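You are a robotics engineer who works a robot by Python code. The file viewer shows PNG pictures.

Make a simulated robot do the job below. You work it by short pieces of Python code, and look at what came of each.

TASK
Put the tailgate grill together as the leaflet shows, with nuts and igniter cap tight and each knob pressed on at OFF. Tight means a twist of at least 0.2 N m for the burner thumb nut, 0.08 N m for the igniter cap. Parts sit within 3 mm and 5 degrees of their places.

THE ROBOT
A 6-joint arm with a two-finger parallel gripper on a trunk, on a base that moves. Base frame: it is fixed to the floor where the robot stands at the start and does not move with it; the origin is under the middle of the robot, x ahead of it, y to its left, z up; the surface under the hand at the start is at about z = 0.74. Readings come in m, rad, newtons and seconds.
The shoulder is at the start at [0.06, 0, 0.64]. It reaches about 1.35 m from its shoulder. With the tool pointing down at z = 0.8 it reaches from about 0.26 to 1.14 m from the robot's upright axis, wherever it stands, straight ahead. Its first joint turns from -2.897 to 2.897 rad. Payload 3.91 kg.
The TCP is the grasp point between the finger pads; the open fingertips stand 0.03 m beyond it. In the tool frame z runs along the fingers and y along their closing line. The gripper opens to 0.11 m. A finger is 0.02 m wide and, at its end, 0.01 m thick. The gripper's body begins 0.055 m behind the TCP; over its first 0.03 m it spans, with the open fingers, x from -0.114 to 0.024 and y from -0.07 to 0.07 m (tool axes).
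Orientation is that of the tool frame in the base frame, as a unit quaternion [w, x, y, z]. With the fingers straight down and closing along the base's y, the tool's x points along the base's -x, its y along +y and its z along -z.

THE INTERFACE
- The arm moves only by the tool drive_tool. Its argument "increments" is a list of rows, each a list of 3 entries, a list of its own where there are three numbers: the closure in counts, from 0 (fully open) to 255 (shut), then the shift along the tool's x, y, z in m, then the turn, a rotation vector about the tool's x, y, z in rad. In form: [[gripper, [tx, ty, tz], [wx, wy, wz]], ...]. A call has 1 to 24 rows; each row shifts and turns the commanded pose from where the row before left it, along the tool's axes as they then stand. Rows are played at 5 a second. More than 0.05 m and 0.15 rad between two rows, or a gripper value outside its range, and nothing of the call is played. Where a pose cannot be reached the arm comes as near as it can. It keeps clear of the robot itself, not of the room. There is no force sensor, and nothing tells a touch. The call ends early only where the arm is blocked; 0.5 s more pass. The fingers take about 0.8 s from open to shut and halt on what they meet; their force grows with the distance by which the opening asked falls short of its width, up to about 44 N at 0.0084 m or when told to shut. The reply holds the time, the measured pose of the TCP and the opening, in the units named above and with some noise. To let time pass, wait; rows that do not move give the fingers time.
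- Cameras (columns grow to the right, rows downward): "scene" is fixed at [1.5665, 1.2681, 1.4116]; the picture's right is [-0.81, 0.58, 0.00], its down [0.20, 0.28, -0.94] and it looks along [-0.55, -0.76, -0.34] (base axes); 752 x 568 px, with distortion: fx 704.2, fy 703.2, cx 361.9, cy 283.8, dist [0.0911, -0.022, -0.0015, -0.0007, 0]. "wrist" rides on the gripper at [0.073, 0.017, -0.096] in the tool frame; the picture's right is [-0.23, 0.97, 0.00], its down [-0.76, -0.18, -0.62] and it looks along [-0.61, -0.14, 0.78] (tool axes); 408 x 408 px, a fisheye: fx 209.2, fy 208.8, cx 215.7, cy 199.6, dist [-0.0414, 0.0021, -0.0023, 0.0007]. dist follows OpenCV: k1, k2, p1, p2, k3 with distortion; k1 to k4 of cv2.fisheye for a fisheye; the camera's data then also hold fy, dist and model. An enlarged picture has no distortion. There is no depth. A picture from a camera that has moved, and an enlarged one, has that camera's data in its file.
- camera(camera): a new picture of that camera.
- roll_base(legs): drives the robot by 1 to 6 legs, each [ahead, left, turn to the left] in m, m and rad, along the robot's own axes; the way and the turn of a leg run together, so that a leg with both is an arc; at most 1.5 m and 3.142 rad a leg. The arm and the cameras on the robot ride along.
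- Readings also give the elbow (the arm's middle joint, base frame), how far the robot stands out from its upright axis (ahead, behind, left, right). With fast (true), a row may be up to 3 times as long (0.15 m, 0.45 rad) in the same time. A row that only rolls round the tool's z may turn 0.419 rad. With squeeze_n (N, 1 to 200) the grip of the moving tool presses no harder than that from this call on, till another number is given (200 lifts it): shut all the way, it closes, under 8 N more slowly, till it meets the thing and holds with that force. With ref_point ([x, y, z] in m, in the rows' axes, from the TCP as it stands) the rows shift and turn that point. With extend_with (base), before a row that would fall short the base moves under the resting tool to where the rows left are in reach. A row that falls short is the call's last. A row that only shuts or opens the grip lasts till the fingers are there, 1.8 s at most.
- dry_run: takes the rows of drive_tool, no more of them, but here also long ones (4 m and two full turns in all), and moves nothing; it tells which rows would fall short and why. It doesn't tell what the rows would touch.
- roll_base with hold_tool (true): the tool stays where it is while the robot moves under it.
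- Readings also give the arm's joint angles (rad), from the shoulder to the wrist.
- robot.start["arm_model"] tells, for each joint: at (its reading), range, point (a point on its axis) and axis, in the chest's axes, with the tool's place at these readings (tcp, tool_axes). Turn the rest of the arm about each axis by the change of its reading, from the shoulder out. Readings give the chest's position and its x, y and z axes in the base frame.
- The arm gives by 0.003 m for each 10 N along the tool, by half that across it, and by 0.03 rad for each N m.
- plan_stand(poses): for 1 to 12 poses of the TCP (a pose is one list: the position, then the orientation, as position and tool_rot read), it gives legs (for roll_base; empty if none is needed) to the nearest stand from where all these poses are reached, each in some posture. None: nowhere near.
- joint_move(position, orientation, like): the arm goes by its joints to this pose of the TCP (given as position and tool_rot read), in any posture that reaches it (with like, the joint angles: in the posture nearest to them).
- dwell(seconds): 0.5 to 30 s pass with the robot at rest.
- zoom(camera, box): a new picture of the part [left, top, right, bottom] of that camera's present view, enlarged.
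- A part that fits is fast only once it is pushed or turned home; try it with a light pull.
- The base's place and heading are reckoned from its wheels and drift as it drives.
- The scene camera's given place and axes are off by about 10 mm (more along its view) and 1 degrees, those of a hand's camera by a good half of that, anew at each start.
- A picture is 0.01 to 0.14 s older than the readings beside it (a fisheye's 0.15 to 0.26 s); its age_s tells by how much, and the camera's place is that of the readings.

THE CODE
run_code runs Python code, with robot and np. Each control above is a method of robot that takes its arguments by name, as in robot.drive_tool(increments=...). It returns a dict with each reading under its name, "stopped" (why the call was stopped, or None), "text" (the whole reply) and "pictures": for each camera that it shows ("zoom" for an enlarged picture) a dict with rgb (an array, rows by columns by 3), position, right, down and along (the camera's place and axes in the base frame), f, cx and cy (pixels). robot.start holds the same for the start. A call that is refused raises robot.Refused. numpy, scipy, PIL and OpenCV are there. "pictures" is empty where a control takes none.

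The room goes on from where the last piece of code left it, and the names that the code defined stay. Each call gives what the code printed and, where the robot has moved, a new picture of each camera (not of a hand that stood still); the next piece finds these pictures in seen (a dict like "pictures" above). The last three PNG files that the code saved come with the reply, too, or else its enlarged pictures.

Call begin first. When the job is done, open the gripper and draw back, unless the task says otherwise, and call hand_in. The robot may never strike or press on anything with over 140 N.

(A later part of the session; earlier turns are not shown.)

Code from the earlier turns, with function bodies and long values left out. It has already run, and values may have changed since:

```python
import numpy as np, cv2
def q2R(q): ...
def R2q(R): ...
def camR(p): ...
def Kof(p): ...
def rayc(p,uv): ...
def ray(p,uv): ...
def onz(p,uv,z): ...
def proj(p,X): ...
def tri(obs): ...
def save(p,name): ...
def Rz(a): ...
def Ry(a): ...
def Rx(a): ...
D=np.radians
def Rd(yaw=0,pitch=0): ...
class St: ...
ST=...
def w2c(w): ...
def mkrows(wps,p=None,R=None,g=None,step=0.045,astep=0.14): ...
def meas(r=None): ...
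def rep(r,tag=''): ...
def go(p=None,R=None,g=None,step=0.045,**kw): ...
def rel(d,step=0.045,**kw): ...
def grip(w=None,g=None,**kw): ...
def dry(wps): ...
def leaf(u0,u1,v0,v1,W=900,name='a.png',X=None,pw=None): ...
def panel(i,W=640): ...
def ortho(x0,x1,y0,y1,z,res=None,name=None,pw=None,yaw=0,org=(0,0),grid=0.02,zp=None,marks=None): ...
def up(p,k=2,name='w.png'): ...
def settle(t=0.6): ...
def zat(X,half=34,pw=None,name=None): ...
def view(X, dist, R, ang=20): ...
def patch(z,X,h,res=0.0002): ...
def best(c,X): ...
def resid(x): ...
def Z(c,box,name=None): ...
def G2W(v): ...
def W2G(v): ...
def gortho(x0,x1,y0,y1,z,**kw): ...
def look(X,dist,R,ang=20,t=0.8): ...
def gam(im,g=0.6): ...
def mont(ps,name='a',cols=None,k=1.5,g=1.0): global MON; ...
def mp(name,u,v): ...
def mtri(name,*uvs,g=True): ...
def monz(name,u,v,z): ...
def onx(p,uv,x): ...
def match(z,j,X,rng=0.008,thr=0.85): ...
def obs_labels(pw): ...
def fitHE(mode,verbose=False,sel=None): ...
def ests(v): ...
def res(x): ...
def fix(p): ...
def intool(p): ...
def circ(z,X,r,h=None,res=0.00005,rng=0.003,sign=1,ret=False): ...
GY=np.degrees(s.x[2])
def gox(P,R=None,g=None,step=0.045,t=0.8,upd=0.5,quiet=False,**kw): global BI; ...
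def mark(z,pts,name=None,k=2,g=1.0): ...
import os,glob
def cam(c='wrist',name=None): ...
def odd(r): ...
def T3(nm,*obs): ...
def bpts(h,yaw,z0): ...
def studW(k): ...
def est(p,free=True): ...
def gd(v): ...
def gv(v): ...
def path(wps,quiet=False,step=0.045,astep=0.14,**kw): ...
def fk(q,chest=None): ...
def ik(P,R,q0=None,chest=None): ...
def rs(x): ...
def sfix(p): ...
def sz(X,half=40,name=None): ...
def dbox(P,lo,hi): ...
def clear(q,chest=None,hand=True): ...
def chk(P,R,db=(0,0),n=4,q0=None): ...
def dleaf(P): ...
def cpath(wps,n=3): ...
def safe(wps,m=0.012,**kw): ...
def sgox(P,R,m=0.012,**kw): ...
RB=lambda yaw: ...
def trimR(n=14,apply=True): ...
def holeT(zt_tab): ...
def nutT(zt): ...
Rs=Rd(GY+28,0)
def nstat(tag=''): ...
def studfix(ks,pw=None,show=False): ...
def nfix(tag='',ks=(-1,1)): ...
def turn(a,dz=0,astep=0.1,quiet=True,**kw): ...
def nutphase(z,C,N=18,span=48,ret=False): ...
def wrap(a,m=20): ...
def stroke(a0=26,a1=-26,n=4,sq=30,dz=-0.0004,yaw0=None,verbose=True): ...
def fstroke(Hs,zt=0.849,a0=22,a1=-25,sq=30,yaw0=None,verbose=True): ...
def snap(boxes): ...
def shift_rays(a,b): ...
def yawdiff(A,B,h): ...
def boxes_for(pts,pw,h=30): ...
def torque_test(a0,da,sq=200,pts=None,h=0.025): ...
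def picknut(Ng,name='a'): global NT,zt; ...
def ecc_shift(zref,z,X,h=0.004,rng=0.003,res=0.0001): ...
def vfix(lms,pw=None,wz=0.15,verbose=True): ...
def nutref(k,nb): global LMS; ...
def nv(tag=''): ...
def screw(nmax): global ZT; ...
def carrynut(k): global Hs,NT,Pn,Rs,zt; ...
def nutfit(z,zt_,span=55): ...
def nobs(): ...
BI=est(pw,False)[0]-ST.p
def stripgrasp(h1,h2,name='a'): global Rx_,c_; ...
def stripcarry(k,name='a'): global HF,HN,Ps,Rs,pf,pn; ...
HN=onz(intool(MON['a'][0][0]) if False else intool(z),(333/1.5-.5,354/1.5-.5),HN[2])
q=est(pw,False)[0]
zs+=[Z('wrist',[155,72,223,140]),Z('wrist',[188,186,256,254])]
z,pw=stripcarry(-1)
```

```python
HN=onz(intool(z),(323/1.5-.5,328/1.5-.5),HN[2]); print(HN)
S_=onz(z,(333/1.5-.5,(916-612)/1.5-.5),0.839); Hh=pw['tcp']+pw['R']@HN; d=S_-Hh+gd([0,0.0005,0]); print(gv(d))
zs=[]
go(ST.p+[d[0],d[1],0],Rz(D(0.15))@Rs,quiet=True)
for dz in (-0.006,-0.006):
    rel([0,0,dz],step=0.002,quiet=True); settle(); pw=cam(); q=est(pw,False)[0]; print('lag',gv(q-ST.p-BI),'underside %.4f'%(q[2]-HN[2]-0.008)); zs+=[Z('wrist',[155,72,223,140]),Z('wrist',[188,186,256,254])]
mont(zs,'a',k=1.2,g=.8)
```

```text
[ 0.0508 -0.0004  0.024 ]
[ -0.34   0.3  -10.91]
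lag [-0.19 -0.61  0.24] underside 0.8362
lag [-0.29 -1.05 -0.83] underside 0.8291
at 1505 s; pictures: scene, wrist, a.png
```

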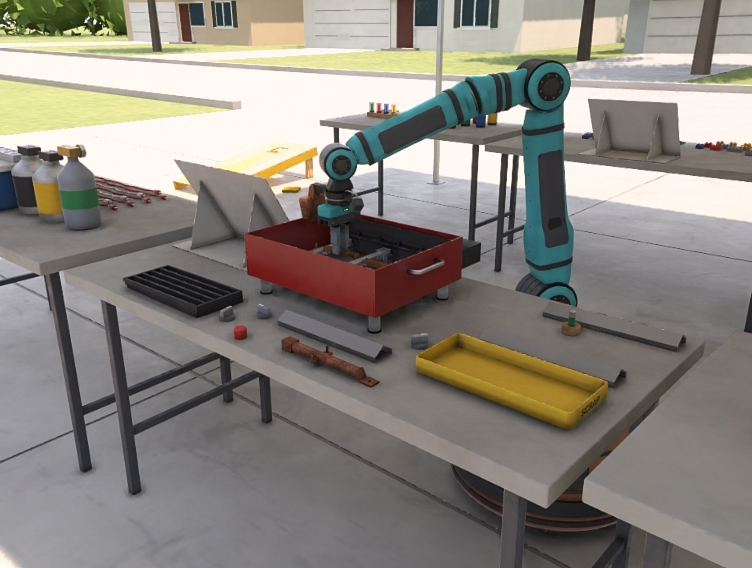

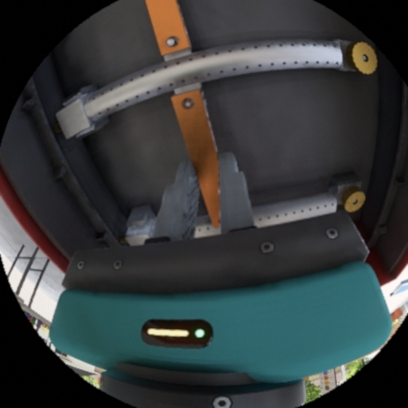

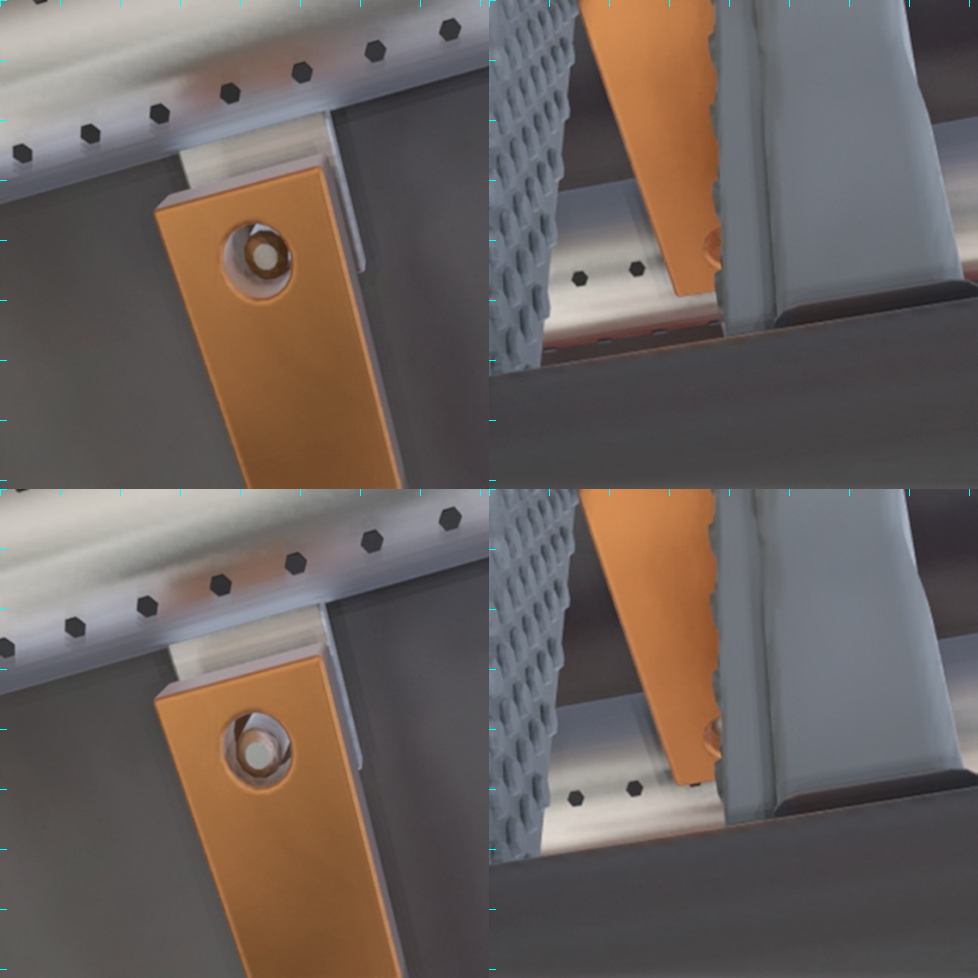

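```python
rel([0,0,-0.005],step=0.002,quiet=True); settle()
grip(0.034,quiet=True); settle(); zs=[Z('wrist',[155,72,223,140]),Z('wrist',[188,186,256,254])]
rel([0,0,0.11],step=0.025,quiet=True); settle(); zs.append(sz(G2W([0.178,-0.05,0.83]),25))
mont(zs,'b',cols=3,k=1.1,g=.8)
F_=G2W([0.06,0.0,0.85]); Rr=G2W([0.35,0.0,0.85]); zs=[]
pw=gox(G2W([0.09,0.04,0.96]),Rd(GY-90,0),g=0); zs.append(zat(F_,45,pw))
pw=gox(G2W([0.09,-0.0,0.96]),Rd(GY-175,0)); zs.append(zat(F_,45,pw))
pw=gox(G2W([0.31,0.04,0.96]),Rd(GY-90,0)); zs.append(zat(Rr,45,pw))
pw=gox(G2W([0.33,0.0,0.96]),Rd(GY,0)); zs.append(zat(Rr,45,pw))
mont(zs,'a',k=1.6,g=.6)
```

```text
t=1512 G [0.0904 0.0415 0.96  ] err mm (G) [0.4 1.5 0. ] rot [ 0.06  0.08 -0.32] w 0.1098
t=1515 G [ 0.0889 -0.0016  0.9591] err mm (G) [-1.1 -1.6 -0.9] rot [ 0.02 -0.4  -0.01] w 0.1098
t=1519 G [0.3111 0.0397 0.9616] err mm (G) [ 1.1 -0.3  1.6] rot [ 0.26 -0.08 -0.02] w 0.1098
t=1522 G [0.3297 0.0005 0.9602] err mm (G) [-0.3  0.5  0.2] rot [ 0.05 -0.44 -0.16] w 0.1098
at 1522 s; pictures: scene, wrist, b.png, a.png
```

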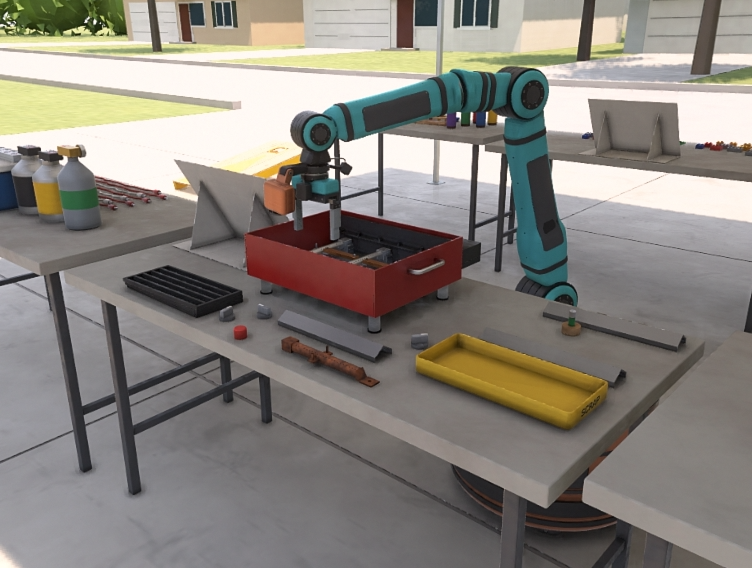

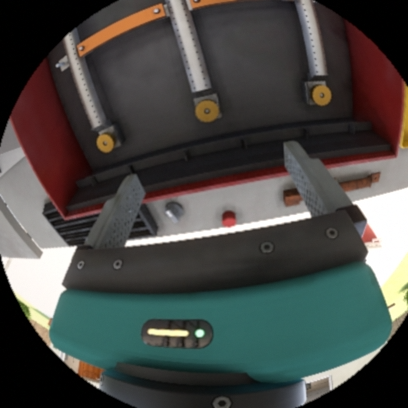

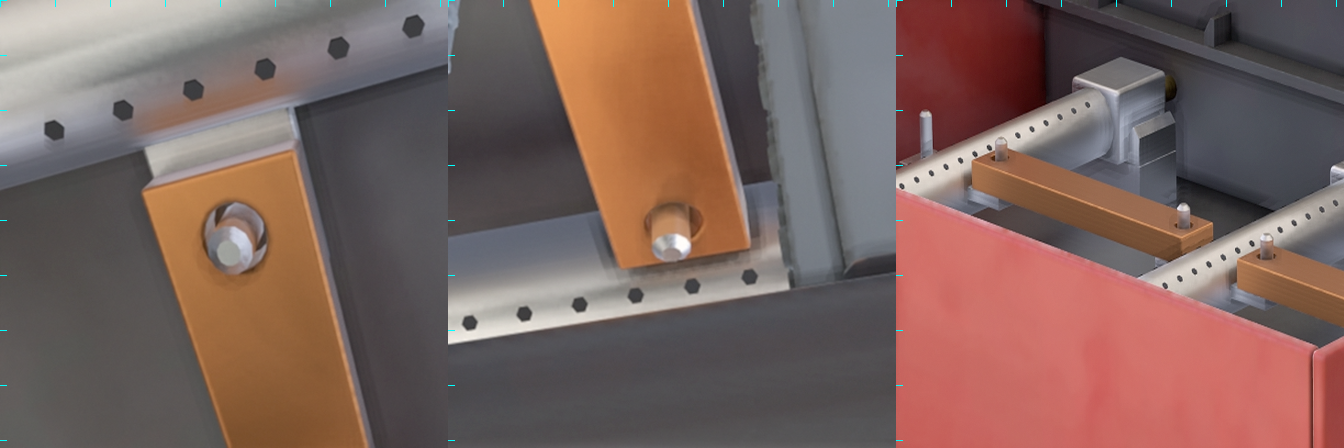

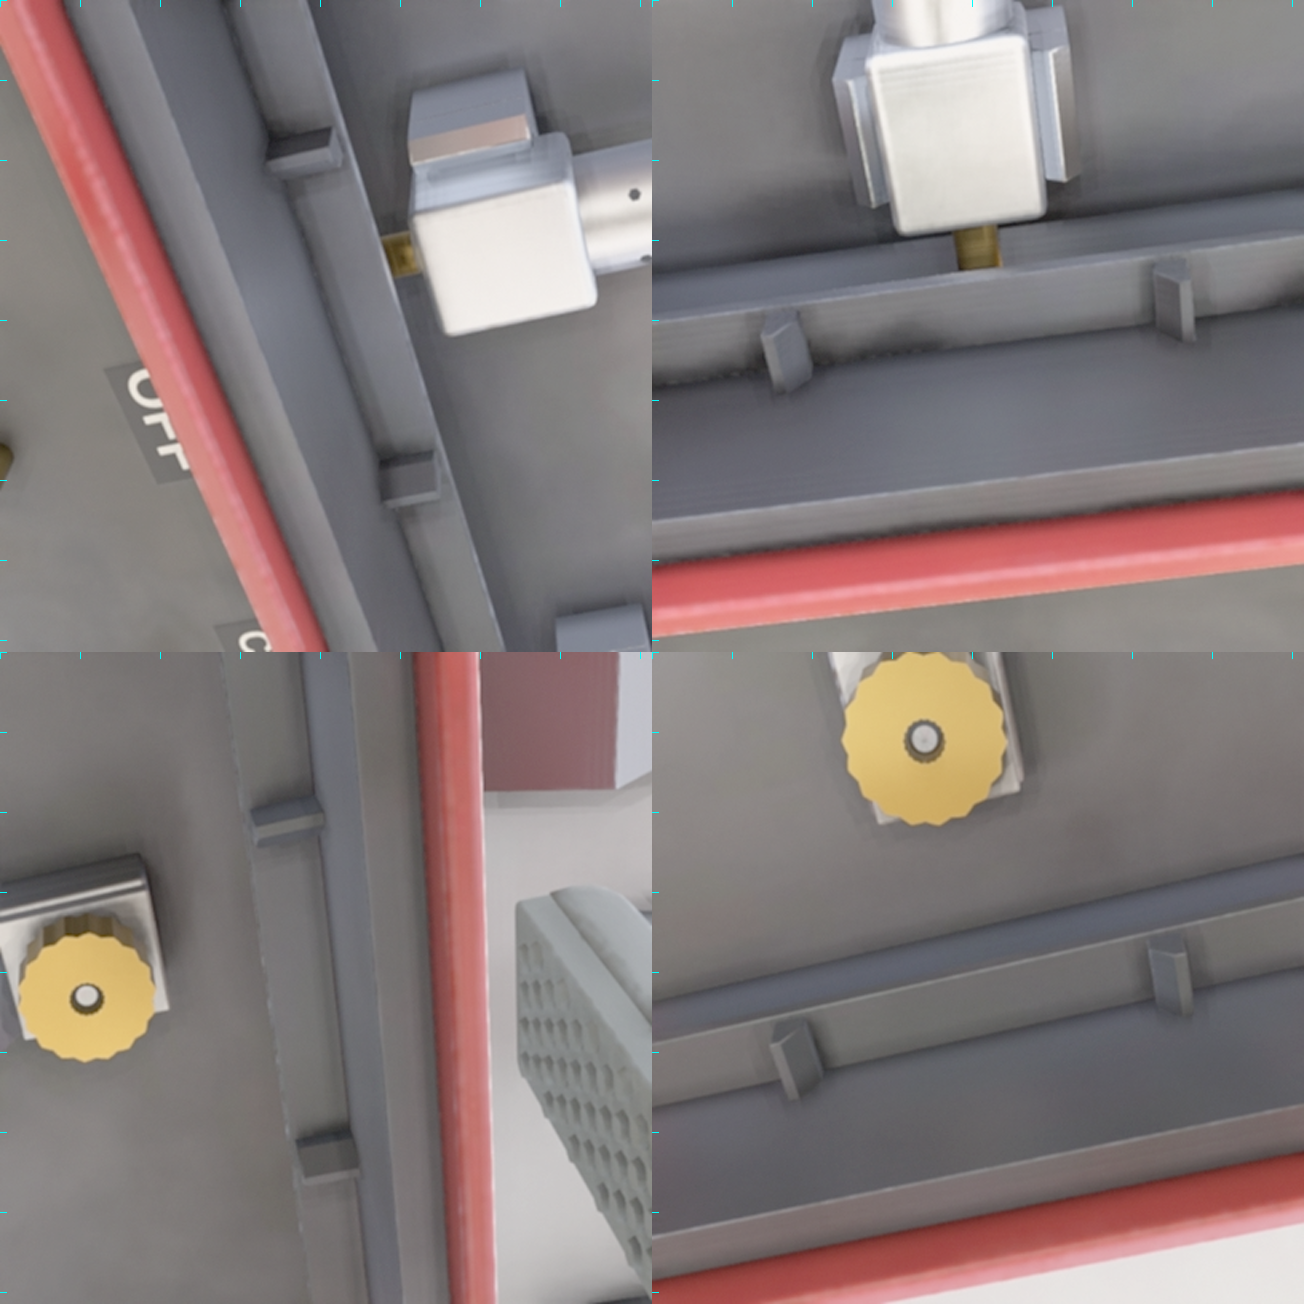

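```python
print('front: peg L top inner end'); mtri('a',(333,150),(765,335)); print('peg R top inner end'); mtri('a',(438,493),(1183,279))
print('peg R base inner end (side to centre)'); mtri('a',(434,451),(1155,261)); print('peg L base wall side(centre)'); mtri('a',(812,375),(277,183))
print('rear: peg L top inner end'); mtri('a',(254,832),(1180,955)); print('peg R top inner'); mtri('a',(306,1179),(775,1043))
print('peg R base inner (centre side)'); mtri('a',(297,1141),(808,1021)); print('peg R base wall (centre side)'); mtri('a',(351,1135),(823,1074))
def line2(*obs):
    A=np.zeros((2,2));b=np.zeros(2)
    for o in obs:
        p,uv=mp('a',*o); d=(ray(p,uv)[0]@Rz(D(GY)))[[0,2]]; d/=np.linalg.norm(d); c=W2G(p['position'])[[0,2]]; M=np.eye(2)-np.outer(d,d); A+=M;b+=M@c
    return np.linalg.solve(A,b)
def onzg(u,v,z): return W2G(onz(*mp('a',u,v),z))
print('front lower ledge edge',line2((402,300),(1000,272)),'wall foot',line2((323,300),(1000,343)),'upper edge',line2((240,300),(1000,476)),'upper back',line2((178,300),(1000,518)))
print('rear lower ledge edge',line2((273,1000),(1000,970)),'wall foot',line2((338,1000),(1000,1033)),'upper edge',line2((371,1000),(1000,1168)),'upper back',line2((432,1000),(1000,1212)))
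for nm,z,uvs in [('lower',0.843,[(402,300),(1000,272),(323,300),(1000,343),(273,1000),(1000,970),(338,1000),(1000,1033)]),('upper',0.888,[(240,300),(1000,476),(178,300),(1000,518),(371,1000),(1000,1168),(432,1000),(1000,1212)])]: print(nm,[round(onzg(*uv,z)[0],4) for uv in uvs])
safe([(G2W([0.3,0.2,1.02])-BI,Rd(GY,0)),(G2W([0.22,0.5,0.98])-BI,Rd(GY,0))],quiet=True)
TT=[]
pw=gox(G2W([0.25,0.46,0.90]),Rd(GY,0)); TT.append(zat(G2W([0.214,0.40,0.755]),40,pw))
pw=gox(G2W([0.23,0.36,0.86]),Rd(GY+90,10)); TT.append(zat(G2W([0.214,0.40,0.755]),40,pw))
pw=gox(G2W([0.25,0.62,0.90]),Rd(GY,0)); TT.append(zat(G2W([0.214,0.69,0.755]),40,pw))
pw=gox(G2W([0.20,0.72,0.86]),Rd(GY-90,10)); TT.append(zat(G2W([0.214,0.69,0.755]),40,pw))
mont(TT,'b',k=1.6,g=.8); os.remove('a.png')
```

```text
front: peg L top inner end
W [ 0.4823 -0.1414  0.8517] G [0.0683 0.0341 0.8517] [0.7, 0.7]
peg R top inner end
W [ 0.4975 -0.2081  0.8511] G [ 0.068  -0.0343  0.8511] [0.4, 0.4]
peg R base inner end (side to centre)
W [ 0.4966 -0.2045  0.8425] G [ 0.0679 -0.0306  0.8425] [0.4, 0.4]
peg L base wall side(centre)
W [ 0.4725 -0.1489  0.8464] G [0.0571 0.029  0.8464] [0.3, 0.3]
rear: peg L top inner end
W [ 0.7539 -0.0782  0.8533] G [0.3472 0.034  0.8533] [0.2, 0.2]
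peg R top inner
W [ 0.7703 -0.1447  0.8514] G [ 0.3481 -0.0345  0.8514] [0.6, 0.6]
peg R base inner (centre side)
W [ 0.7688 -0.1396  0.8461] G [ 0.3478 -0.0291  0.8461] [0.5, 0.5]
peg R base wall (centre side)
W [ 0.7786 -0.1377  0.8467] G [ 0.3578 -0.0296  0.8467] [0.7, 0.7]
front lower ledge edge [0.0722 0.8498] wall foot [0.0583 0.8465] upper edge [0.0573 0.8874] upper back [0.0473 0.8832]
rear lower ledge edge [0.3476 0.8421] wall foot [0.3591 0.8413] upper edge [0.3578 0.8889] upper back [0.3668 0.8866]
lower [np.float64(0.0709), np.float64(0.0693), np.float64(0.0575), np.float64(0.0567), np.float64(0.3475), np.float64(0.3472), np.float64(0.3589), np.float64(0.3584)]
upper [np.float64(0.0575), np.float64(0.0576), np.float64(0.0491), np.float64(0.0504), np.float64(0.358), np.float64(0.3584), np.float64(0.3665), np.float64(0.3659)]
clearance [(0.123, 'body/box'), (0.126, 'neck/box'), (0.128, 'upper/table')] q [-0.64 -0.02  0.    1.77  0.    1.4   0.41]
t=1528 G [0.2504 0.4599 0.9005] err mm (G) [ 0.4 -0.1  0.5] rot [-0.1  -0.44 -0.19] w 0.1098
t=1532 G [0.2312 0.3607 0.8596] err mm (G) [ 1.2  0.7 -0.4] rot [-0.08 -0.45 -0.27] w 0.1098
t=1536 G [0.2517 0.6199 0.8997] err mm (G) [ 1.7 -0.1 -0.3] rot [-0.17 -0.41 -0.09] w 0.1098
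t=1539 G [0.2013 0.7197 0.8602] err mm (G) [ 1.3 -0.3  0.2] rot [-0.12 -0.31 -0.14] w 0.1098
at 1539 s; pictures: scene, wrist, b.png
```

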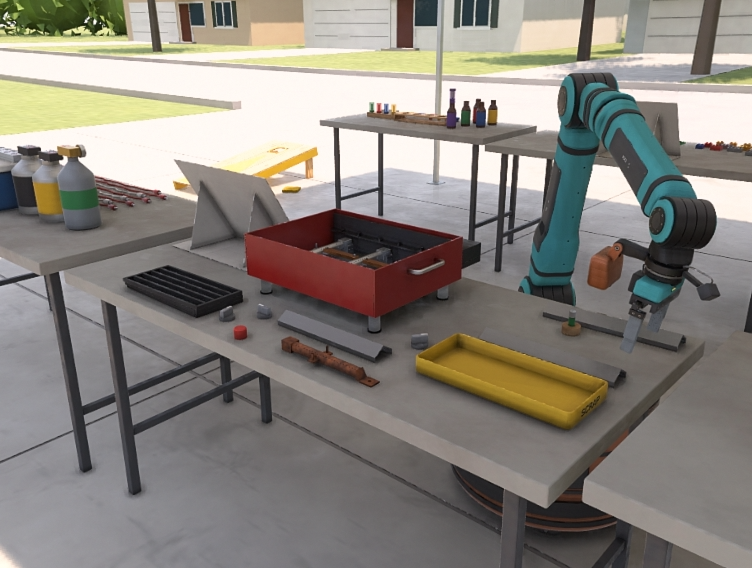

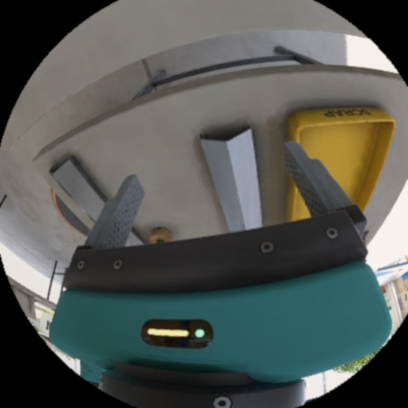

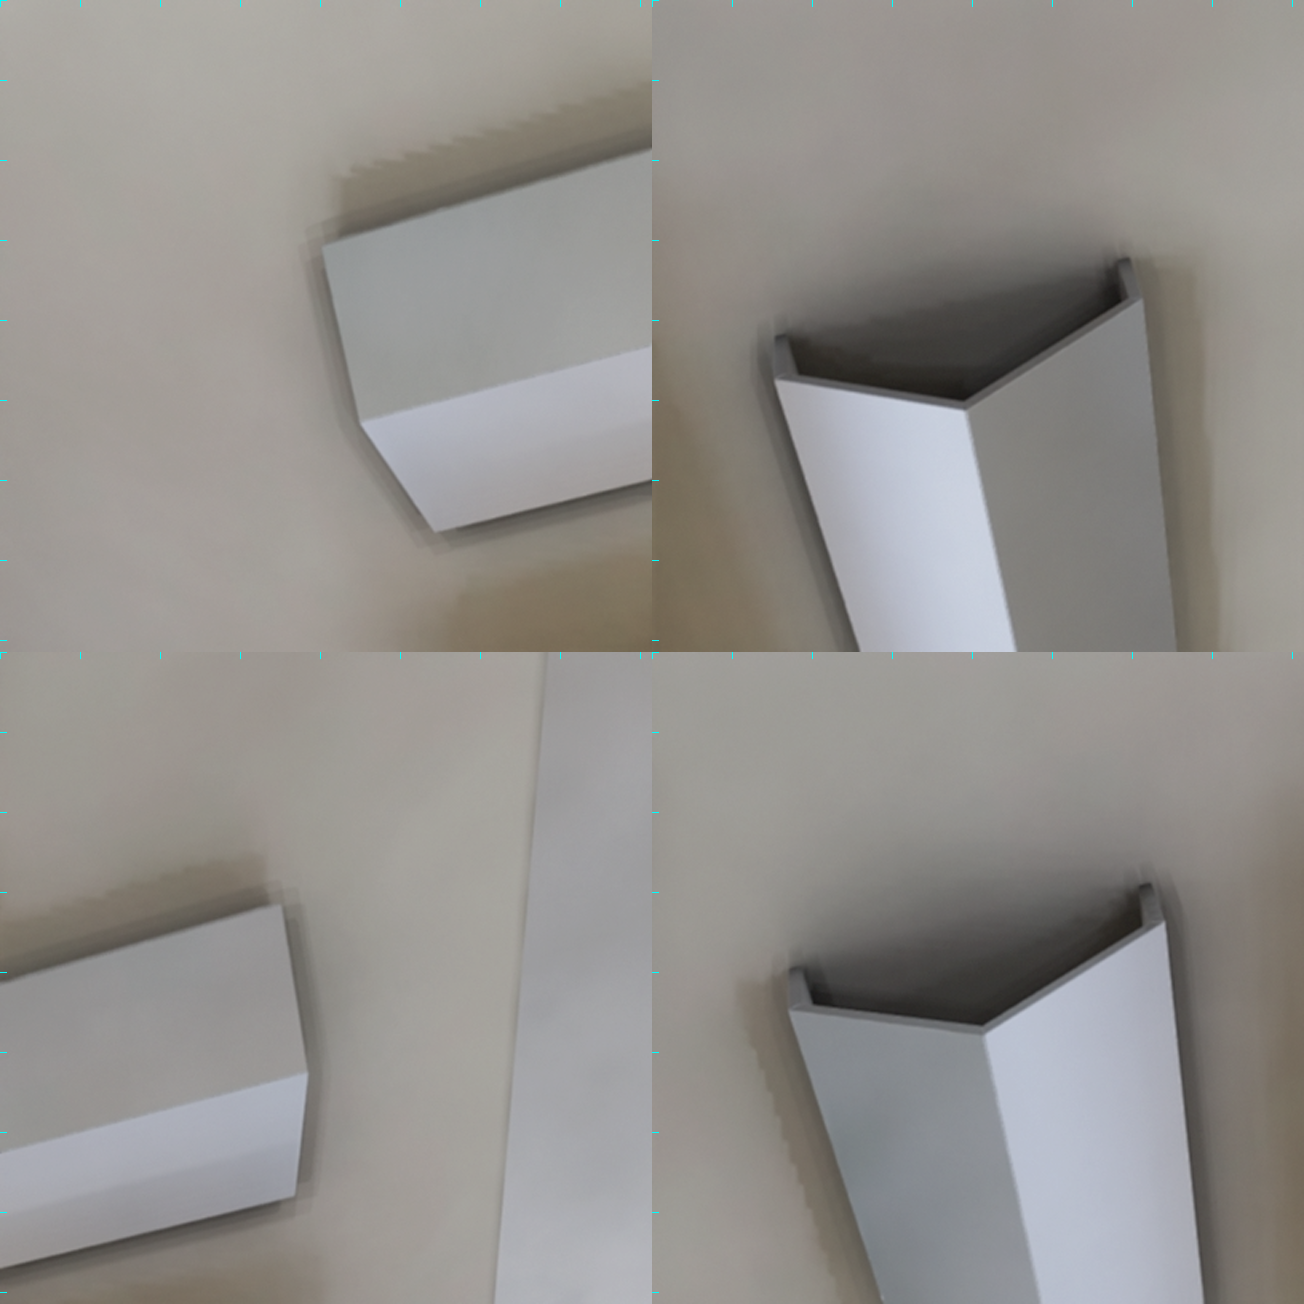

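```python
import inspect
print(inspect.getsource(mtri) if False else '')
for nm,(a,b) in {'near ridge':((360,423),(967,408)),'near lowx':((322,247),(1142,299)),'near highx':((435,532),(776,380)),'far ridge':((308,1073),(984,1033)),'far lowx':((281,905),(790,1011)),'far highx':((294,1195),(1165,923))}.items():
    print(nm, mtri('b',a,b))
import os
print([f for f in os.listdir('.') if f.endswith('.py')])
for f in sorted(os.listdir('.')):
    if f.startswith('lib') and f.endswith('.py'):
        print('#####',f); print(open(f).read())
```

```text
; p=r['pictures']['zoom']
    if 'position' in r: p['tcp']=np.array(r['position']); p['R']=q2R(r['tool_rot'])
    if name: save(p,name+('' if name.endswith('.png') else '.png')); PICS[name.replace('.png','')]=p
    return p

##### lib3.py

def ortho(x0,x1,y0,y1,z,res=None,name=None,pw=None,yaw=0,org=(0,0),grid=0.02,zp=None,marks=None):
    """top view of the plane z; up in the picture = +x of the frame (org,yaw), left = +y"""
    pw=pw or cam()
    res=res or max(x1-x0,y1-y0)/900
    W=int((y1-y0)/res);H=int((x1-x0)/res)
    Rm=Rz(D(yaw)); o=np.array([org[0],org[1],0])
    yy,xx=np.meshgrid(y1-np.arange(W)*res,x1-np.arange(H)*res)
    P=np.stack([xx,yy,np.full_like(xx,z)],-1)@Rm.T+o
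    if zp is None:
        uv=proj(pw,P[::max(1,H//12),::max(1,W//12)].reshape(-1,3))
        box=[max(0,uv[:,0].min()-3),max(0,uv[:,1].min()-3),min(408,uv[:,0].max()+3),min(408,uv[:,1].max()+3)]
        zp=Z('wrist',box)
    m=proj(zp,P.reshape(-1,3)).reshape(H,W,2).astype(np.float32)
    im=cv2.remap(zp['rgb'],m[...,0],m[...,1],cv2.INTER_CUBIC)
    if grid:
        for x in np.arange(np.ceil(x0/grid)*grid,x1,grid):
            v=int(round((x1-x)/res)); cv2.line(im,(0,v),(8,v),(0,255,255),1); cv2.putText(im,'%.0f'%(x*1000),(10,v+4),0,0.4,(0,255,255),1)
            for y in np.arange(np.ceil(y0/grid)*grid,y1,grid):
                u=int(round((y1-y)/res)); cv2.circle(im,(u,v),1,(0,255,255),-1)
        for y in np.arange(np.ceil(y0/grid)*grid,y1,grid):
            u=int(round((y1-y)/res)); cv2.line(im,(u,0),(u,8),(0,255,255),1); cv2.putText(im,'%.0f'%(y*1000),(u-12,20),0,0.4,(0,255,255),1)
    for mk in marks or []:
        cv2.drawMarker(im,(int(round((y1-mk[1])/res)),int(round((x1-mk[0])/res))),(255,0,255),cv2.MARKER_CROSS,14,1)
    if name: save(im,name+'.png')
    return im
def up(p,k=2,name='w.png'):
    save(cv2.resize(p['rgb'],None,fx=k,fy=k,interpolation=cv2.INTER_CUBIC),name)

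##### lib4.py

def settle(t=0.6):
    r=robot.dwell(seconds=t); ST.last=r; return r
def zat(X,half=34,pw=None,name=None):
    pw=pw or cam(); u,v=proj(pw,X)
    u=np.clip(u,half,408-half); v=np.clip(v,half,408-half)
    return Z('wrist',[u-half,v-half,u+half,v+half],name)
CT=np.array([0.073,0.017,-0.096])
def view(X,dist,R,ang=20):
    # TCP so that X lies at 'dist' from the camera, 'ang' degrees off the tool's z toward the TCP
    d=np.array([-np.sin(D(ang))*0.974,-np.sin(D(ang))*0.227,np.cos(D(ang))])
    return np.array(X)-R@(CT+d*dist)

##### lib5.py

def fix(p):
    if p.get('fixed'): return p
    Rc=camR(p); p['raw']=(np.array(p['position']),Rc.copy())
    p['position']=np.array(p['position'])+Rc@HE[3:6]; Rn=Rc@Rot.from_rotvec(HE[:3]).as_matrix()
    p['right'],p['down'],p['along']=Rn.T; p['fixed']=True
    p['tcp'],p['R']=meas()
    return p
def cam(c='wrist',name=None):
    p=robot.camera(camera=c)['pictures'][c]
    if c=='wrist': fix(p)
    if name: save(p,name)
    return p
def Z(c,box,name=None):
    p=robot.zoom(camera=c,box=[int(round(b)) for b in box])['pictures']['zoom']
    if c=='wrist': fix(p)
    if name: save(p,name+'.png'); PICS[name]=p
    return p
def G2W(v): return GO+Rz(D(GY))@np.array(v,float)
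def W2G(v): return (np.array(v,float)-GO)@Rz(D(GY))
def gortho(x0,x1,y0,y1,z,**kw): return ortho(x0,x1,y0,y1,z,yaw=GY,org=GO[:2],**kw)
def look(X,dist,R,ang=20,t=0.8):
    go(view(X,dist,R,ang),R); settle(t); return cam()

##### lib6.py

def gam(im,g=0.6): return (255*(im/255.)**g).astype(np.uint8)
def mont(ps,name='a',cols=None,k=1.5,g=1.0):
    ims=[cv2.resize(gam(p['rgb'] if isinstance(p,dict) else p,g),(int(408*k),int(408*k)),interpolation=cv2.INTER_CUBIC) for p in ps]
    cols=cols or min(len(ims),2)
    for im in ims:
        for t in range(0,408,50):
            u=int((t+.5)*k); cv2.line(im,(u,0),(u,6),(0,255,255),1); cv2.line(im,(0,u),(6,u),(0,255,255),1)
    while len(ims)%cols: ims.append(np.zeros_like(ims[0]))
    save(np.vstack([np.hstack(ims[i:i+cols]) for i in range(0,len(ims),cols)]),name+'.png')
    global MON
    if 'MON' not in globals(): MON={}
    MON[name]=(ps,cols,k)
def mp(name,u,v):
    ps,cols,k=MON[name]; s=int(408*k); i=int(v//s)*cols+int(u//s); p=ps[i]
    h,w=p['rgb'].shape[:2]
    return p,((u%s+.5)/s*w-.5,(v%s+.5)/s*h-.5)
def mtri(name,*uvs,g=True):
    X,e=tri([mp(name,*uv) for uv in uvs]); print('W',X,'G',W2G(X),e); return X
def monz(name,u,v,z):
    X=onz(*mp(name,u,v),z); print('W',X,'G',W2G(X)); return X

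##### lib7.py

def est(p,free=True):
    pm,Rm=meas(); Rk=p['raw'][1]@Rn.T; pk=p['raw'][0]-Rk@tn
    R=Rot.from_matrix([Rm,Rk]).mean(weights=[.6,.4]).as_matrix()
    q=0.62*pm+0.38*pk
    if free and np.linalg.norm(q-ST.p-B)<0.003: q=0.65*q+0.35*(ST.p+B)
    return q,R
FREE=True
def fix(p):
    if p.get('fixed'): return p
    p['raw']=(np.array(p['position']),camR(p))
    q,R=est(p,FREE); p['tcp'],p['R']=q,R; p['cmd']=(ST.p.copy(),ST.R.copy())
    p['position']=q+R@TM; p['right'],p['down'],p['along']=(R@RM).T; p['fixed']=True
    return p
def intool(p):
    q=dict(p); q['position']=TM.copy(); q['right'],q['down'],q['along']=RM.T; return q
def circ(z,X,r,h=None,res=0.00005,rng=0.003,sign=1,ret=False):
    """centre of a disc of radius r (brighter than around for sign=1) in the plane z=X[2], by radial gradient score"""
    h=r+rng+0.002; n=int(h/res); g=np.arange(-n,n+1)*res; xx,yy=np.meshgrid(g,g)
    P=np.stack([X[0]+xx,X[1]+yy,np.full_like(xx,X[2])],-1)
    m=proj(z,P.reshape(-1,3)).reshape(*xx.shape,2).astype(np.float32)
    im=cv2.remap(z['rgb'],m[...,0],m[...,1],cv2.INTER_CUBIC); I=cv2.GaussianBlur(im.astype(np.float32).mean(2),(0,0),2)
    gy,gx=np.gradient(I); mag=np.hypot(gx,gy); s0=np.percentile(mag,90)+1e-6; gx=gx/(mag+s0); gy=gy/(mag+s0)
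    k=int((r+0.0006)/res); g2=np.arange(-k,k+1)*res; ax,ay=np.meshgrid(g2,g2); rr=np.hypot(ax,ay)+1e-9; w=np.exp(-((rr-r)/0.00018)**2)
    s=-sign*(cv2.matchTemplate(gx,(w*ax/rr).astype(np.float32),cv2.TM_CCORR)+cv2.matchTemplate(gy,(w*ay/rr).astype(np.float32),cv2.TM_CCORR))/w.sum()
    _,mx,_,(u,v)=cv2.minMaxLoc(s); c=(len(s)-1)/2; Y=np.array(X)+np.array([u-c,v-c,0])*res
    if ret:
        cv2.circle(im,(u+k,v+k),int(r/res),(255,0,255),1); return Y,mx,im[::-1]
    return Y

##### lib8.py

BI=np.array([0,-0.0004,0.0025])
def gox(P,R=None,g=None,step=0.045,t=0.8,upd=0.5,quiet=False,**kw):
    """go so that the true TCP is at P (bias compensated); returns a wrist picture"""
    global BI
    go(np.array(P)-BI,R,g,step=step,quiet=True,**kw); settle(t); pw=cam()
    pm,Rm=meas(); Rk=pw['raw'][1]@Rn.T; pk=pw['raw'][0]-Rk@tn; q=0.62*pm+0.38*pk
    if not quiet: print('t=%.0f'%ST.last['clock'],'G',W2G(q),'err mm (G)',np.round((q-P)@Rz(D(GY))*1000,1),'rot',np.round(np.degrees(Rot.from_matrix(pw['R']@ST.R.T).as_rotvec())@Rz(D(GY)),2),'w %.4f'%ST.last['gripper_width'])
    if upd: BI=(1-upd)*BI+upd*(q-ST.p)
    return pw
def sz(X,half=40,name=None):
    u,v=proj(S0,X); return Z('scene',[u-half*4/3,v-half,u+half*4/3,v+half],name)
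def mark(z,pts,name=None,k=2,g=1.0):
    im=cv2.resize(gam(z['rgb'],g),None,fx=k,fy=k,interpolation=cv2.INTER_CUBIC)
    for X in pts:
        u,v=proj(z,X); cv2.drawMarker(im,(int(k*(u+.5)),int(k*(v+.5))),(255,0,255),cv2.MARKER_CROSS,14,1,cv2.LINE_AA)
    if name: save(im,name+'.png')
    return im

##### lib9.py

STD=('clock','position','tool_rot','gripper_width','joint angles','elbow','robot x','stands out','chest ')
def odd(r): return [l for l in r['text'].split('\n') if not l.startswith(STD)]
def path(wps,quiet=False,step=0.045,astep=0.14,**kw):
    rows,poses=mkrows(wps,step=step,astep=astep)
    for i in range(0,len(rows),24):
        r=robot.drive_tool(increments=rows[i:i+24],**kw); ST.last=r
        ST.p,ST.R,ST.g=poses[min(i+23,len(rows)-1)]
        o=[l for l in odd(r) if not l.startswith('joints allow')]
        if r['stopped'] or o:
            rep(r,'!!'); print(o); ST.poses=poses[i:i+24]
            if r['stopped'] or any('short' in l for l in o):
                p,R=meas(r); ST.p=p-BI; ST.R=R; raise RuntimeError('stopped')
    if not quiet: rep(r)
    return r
at 1539 s; pictures: none, as the robot has not moved
```

```python
for nm,(a,b) in {'near ridge':((360,423),(967,408)),'near lowx':((322,247),(1142,299)),'near highx':((435,532),(776,380)),'far ridge':((308,1073),(984,1033)),'far lowx':((281,905),(790,1011)),'far highx':((294,1195),(1165,923))}.items():
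    print(nm); mtri('b',a,b)
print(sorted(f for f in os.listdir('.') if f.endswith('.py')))
ps,cols,k=MON['b']; mont(ps,'b',cols,k)
```

```text
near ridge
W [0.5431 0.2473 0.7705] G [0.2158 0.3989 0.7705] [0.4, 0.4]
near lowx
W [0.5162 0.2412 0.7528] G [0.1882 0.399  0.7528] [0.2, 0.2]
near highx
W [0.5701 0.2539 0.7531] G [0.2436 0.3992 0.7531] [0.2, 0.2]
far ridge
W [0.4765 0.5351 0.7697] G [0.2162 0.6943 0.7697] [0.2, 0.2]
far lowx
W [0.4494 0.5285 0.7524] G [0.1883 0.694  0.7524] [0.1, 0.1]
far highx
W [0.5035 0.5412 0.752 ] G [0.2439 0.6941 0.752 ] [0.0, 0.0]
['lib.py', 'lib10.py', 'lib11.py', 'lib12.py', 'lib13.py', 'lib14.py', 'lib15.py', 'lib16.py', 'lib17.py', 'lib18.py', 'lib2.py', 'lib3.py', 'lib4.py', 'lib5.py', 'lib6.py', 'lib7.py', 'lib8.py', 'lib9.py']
at 1539 s; pictures: b.png
```

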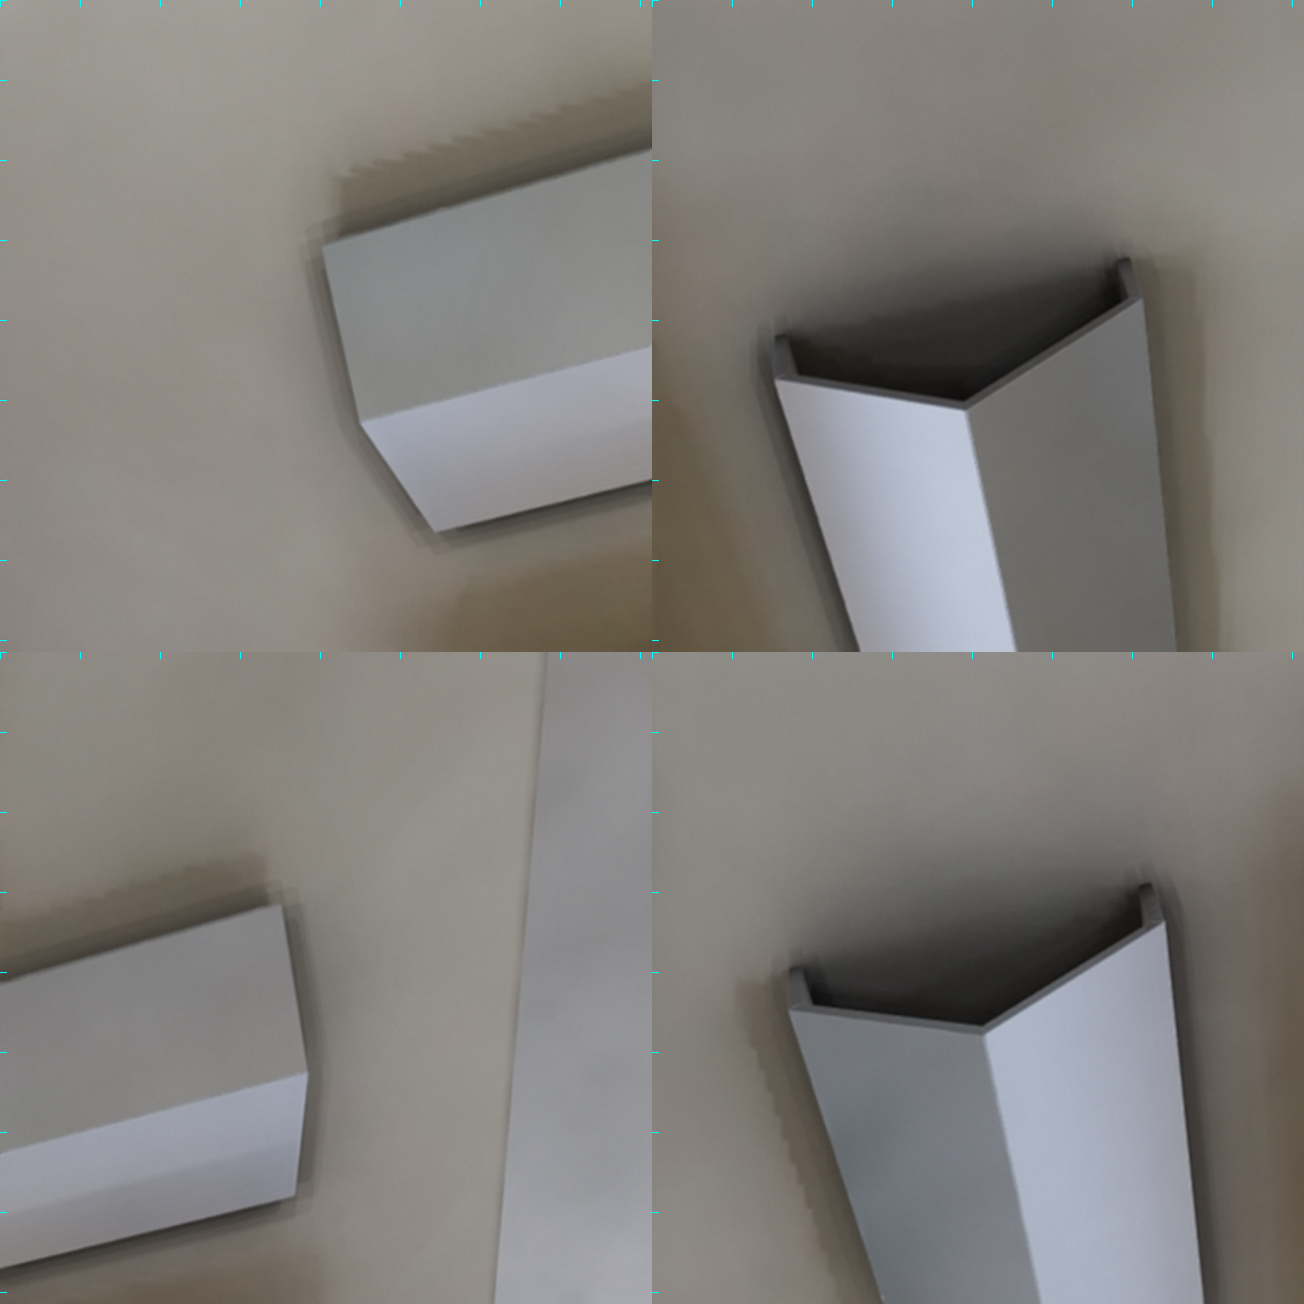

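```python
Rg=Rd(GY-90,0)
T1=G2W([0.216,0.5466,0.7725])
pw=sgox(T1+[0,0,0.07],Rg,g=w2c(0.070))
trimR(4)
pw=gox(T1+[0,0,0.07],None)
up(pw,2,'w.png')
gortho(0.13,0.33,0.38,0.72,0.7525,pw=pw,name='o',marks=[(0.188,0.399),(0.244,0.399),(0.188,0.694),(0.244,0.694)])
```

```text
clearance [(0.131, 'upper/table'), (0.158, 'body/table'), (0.161, 'neck/table')] q [-0.71  0.06  0.    1.94  0.    1.15  2.05]
t=1542 G [0.2154 0.5455 0.8411] err mm (G) [-0.6 -1.1 -1.4] rot [ 0.45 -0.26 -0.05] w 0.0695
rot offset [ 0.0996 -0.3427 -0.1413] sd [0.2305 0.1198 0.0831]
t=1543 G [0.2154 0.5455 0.8417] err mm (G) [-0.6 -1.1 -0.8] rot [0.42 0.11 0.1 ] w 0.0695
at 1543 s; pictures: scene, wrist, w.png, o.png
```

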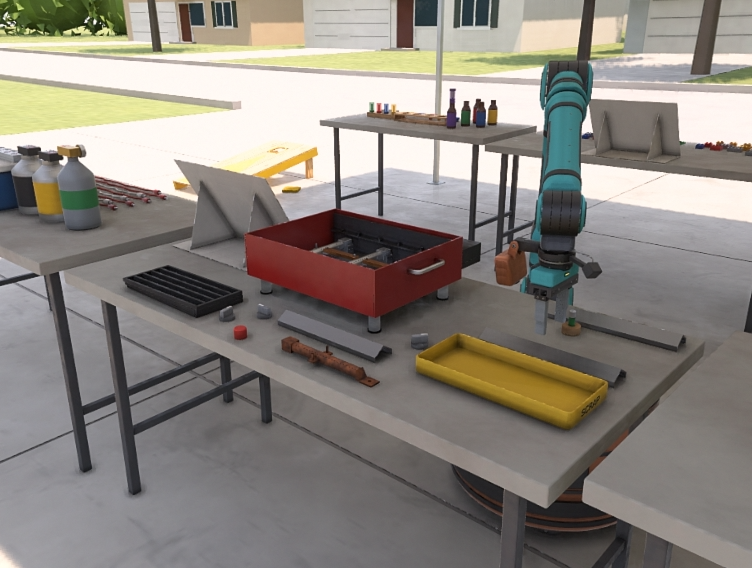

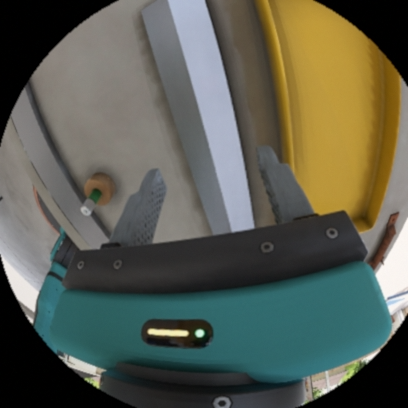

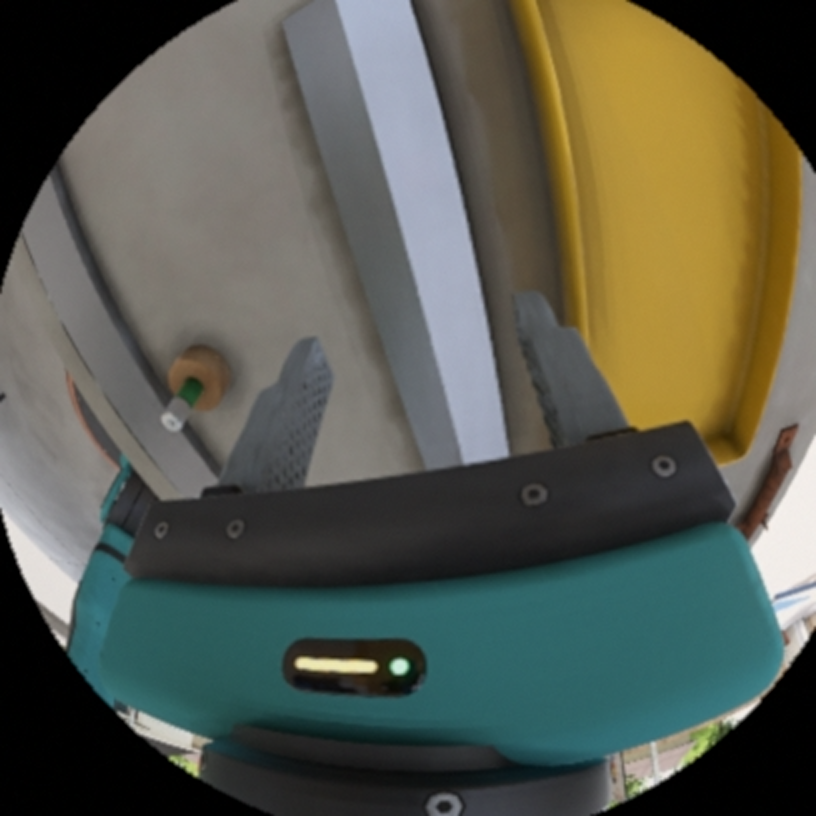

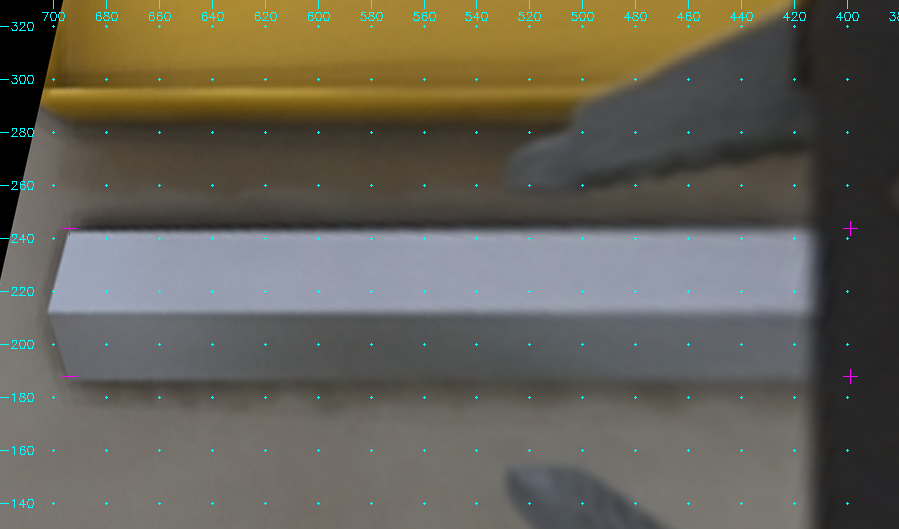

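```python
T1=G2W([0.2155,0.5466,0.7722])
pw=gox(T1+[0,0,0.012],None)
pw=gox(T1,None,step=0.01)
r=grip(g=255,squeeze_n=35); settle(0.6); pw1=cam(); print(ST.last['gripper_width'],W2G(pw1['tcp']))
pw=gox(T1+[0,0,0.02],None,step=0.008,upd=0)
mont([pw1,pw],'a',2,1.8)
z=sz(T1,45,'s')
```

```text
t=1544 G [0.2157 0.5463 0.7832] err mm (G) [ 0.2 -0.3 -1. ] rot [0.4  0.11 0.12] w 0.0695
t=1546 G [0.2156 0.5468 0.7739] err mm (G) [0.1 0.2 1.7] rot [0.43 0.11 0.11] w 0.0695
 t=1547.0 p [0.5087 0.3916 0.773 ] err mm [ 0.4 -1.6  7.7] rot err deg [ 0.24  0.22 -0.06] w 0.0556 
0.0556 [0.2155 0.5466 0.7731]
t=1550 G [0.2144 0.5474 0.7909] err mm (G) [-1.1  0.8 -1.3] rot [0.3  0.21 0.1 ] w 0.0556
at 1549 s; pictures: scene, wrist, a.png, s.png
```

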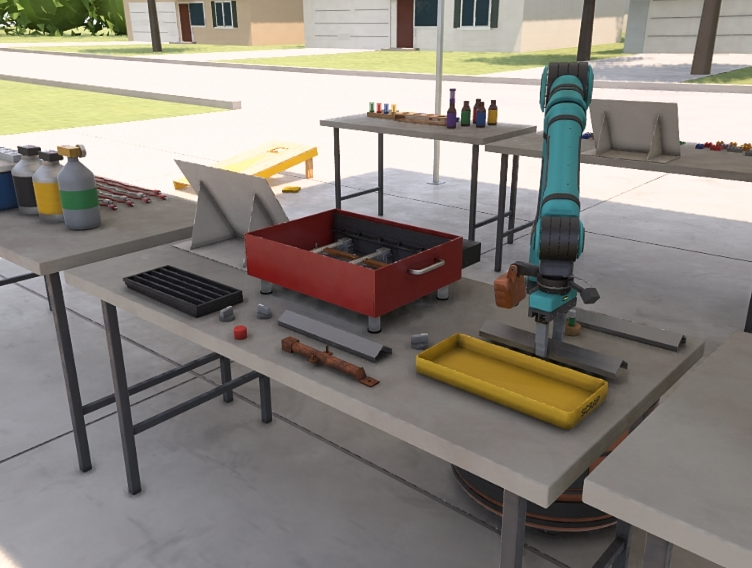

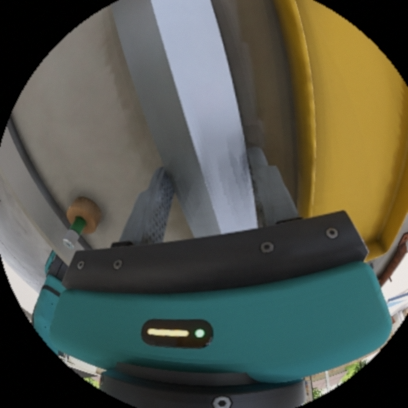

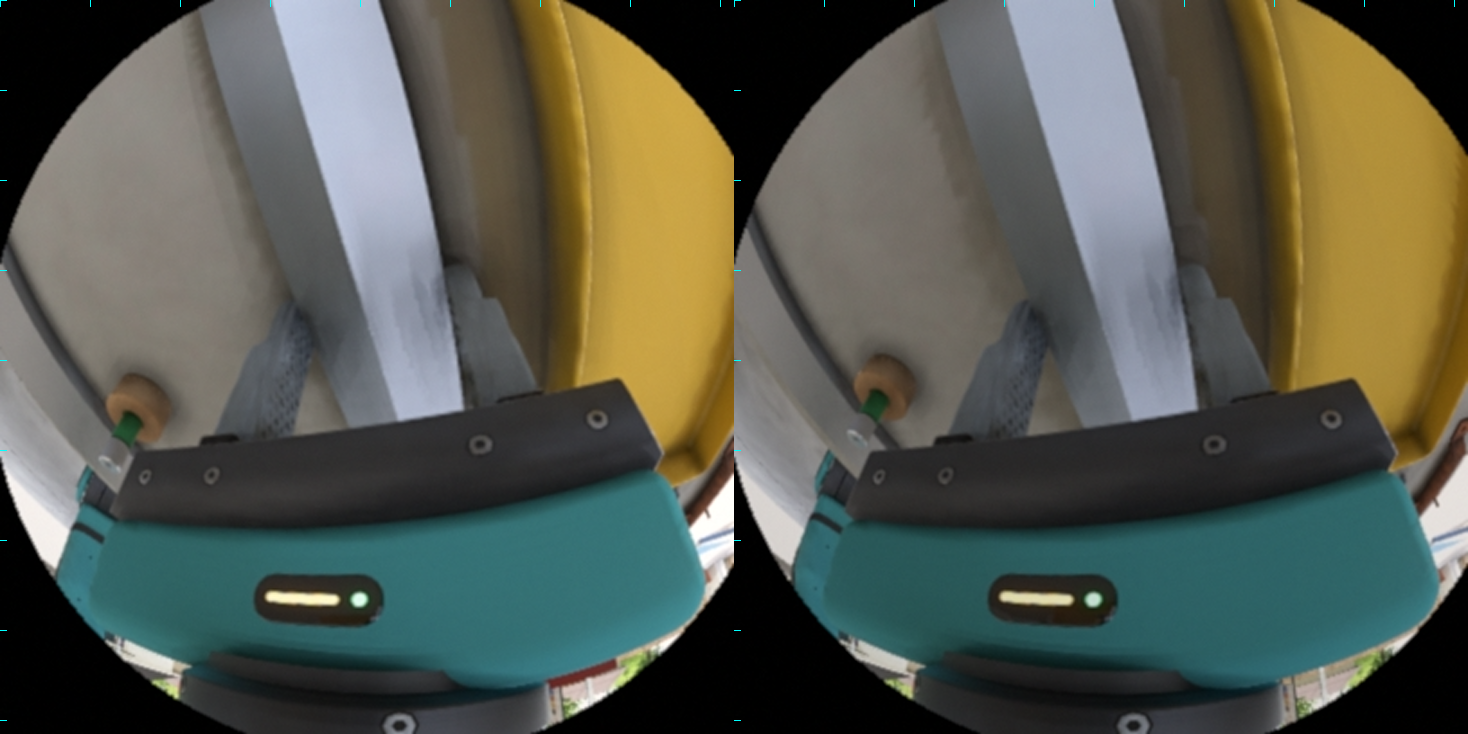

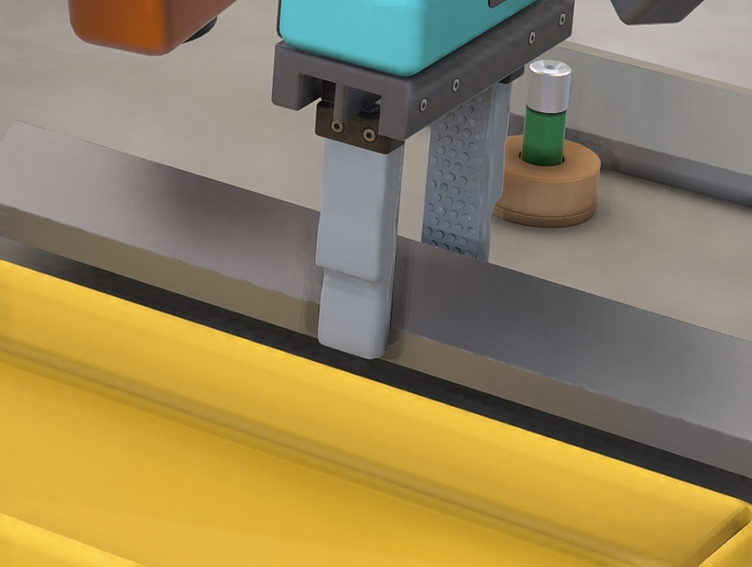

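```python
Rp=Rd(GY,0)
P=G2W([0.2078,-0.14,0.975])
wps=[(G2W([0.2155,0.5466,0.98])-BI,Rg),(G2W([0.21,0.40,0.98])-BI,Rp),(P-BI,Rp)]
safe(wps,step=0.035,astep=0.11)
settle(0.8); trimR(4)
pw=gox(P,None); pw=gox(P,None)
pw=gox(G2W([0.2078,-0.14,0.945]),None,step=0.02)
up(pw,2,'w.png')
z=sz(G2W([0.2,-0.14,0.89]),70,'s')
```

```text
clearance [(0.096, 'body/leaf'), (0.126, 'neck/leaf'), (0.13, 'body/box')] q [ 0.44  0.11  0.    1.62 -0.    1.41 -0.67]
 t=1558.3 p [ 0.6584 -0.2795  0.9723] err mm [ 1.7 -2.2  5. ] rot err deg [-0.    0.   -0.26] w 0.0556 
rot offset [0.3116 0.2197 0.0781] sd [0.0685 0.0312 0.0532]
t=1560 G [ 0.2094 -0.1382  0.9725] err mm (G) [ 1.6  1.8 -2.5] rot [-0.32 -0.08 -0.34] w 0.0556
t=1562 G [ 0.2082 -0.1397  0.9745] err mm (G) [ 0.4  0.3 -0.5] rot [-0.36 -0.08 -0.35] w 0.0556
t=1563 G [ 0.2086 -0.1399  0.9447] err mm (G) [ 0.8  0.1 -0.3] rot [-0.34 -0.09 -0.33] w 0.0556
at 1563 s; pictures: scene, wrist, w.png, s.png
```

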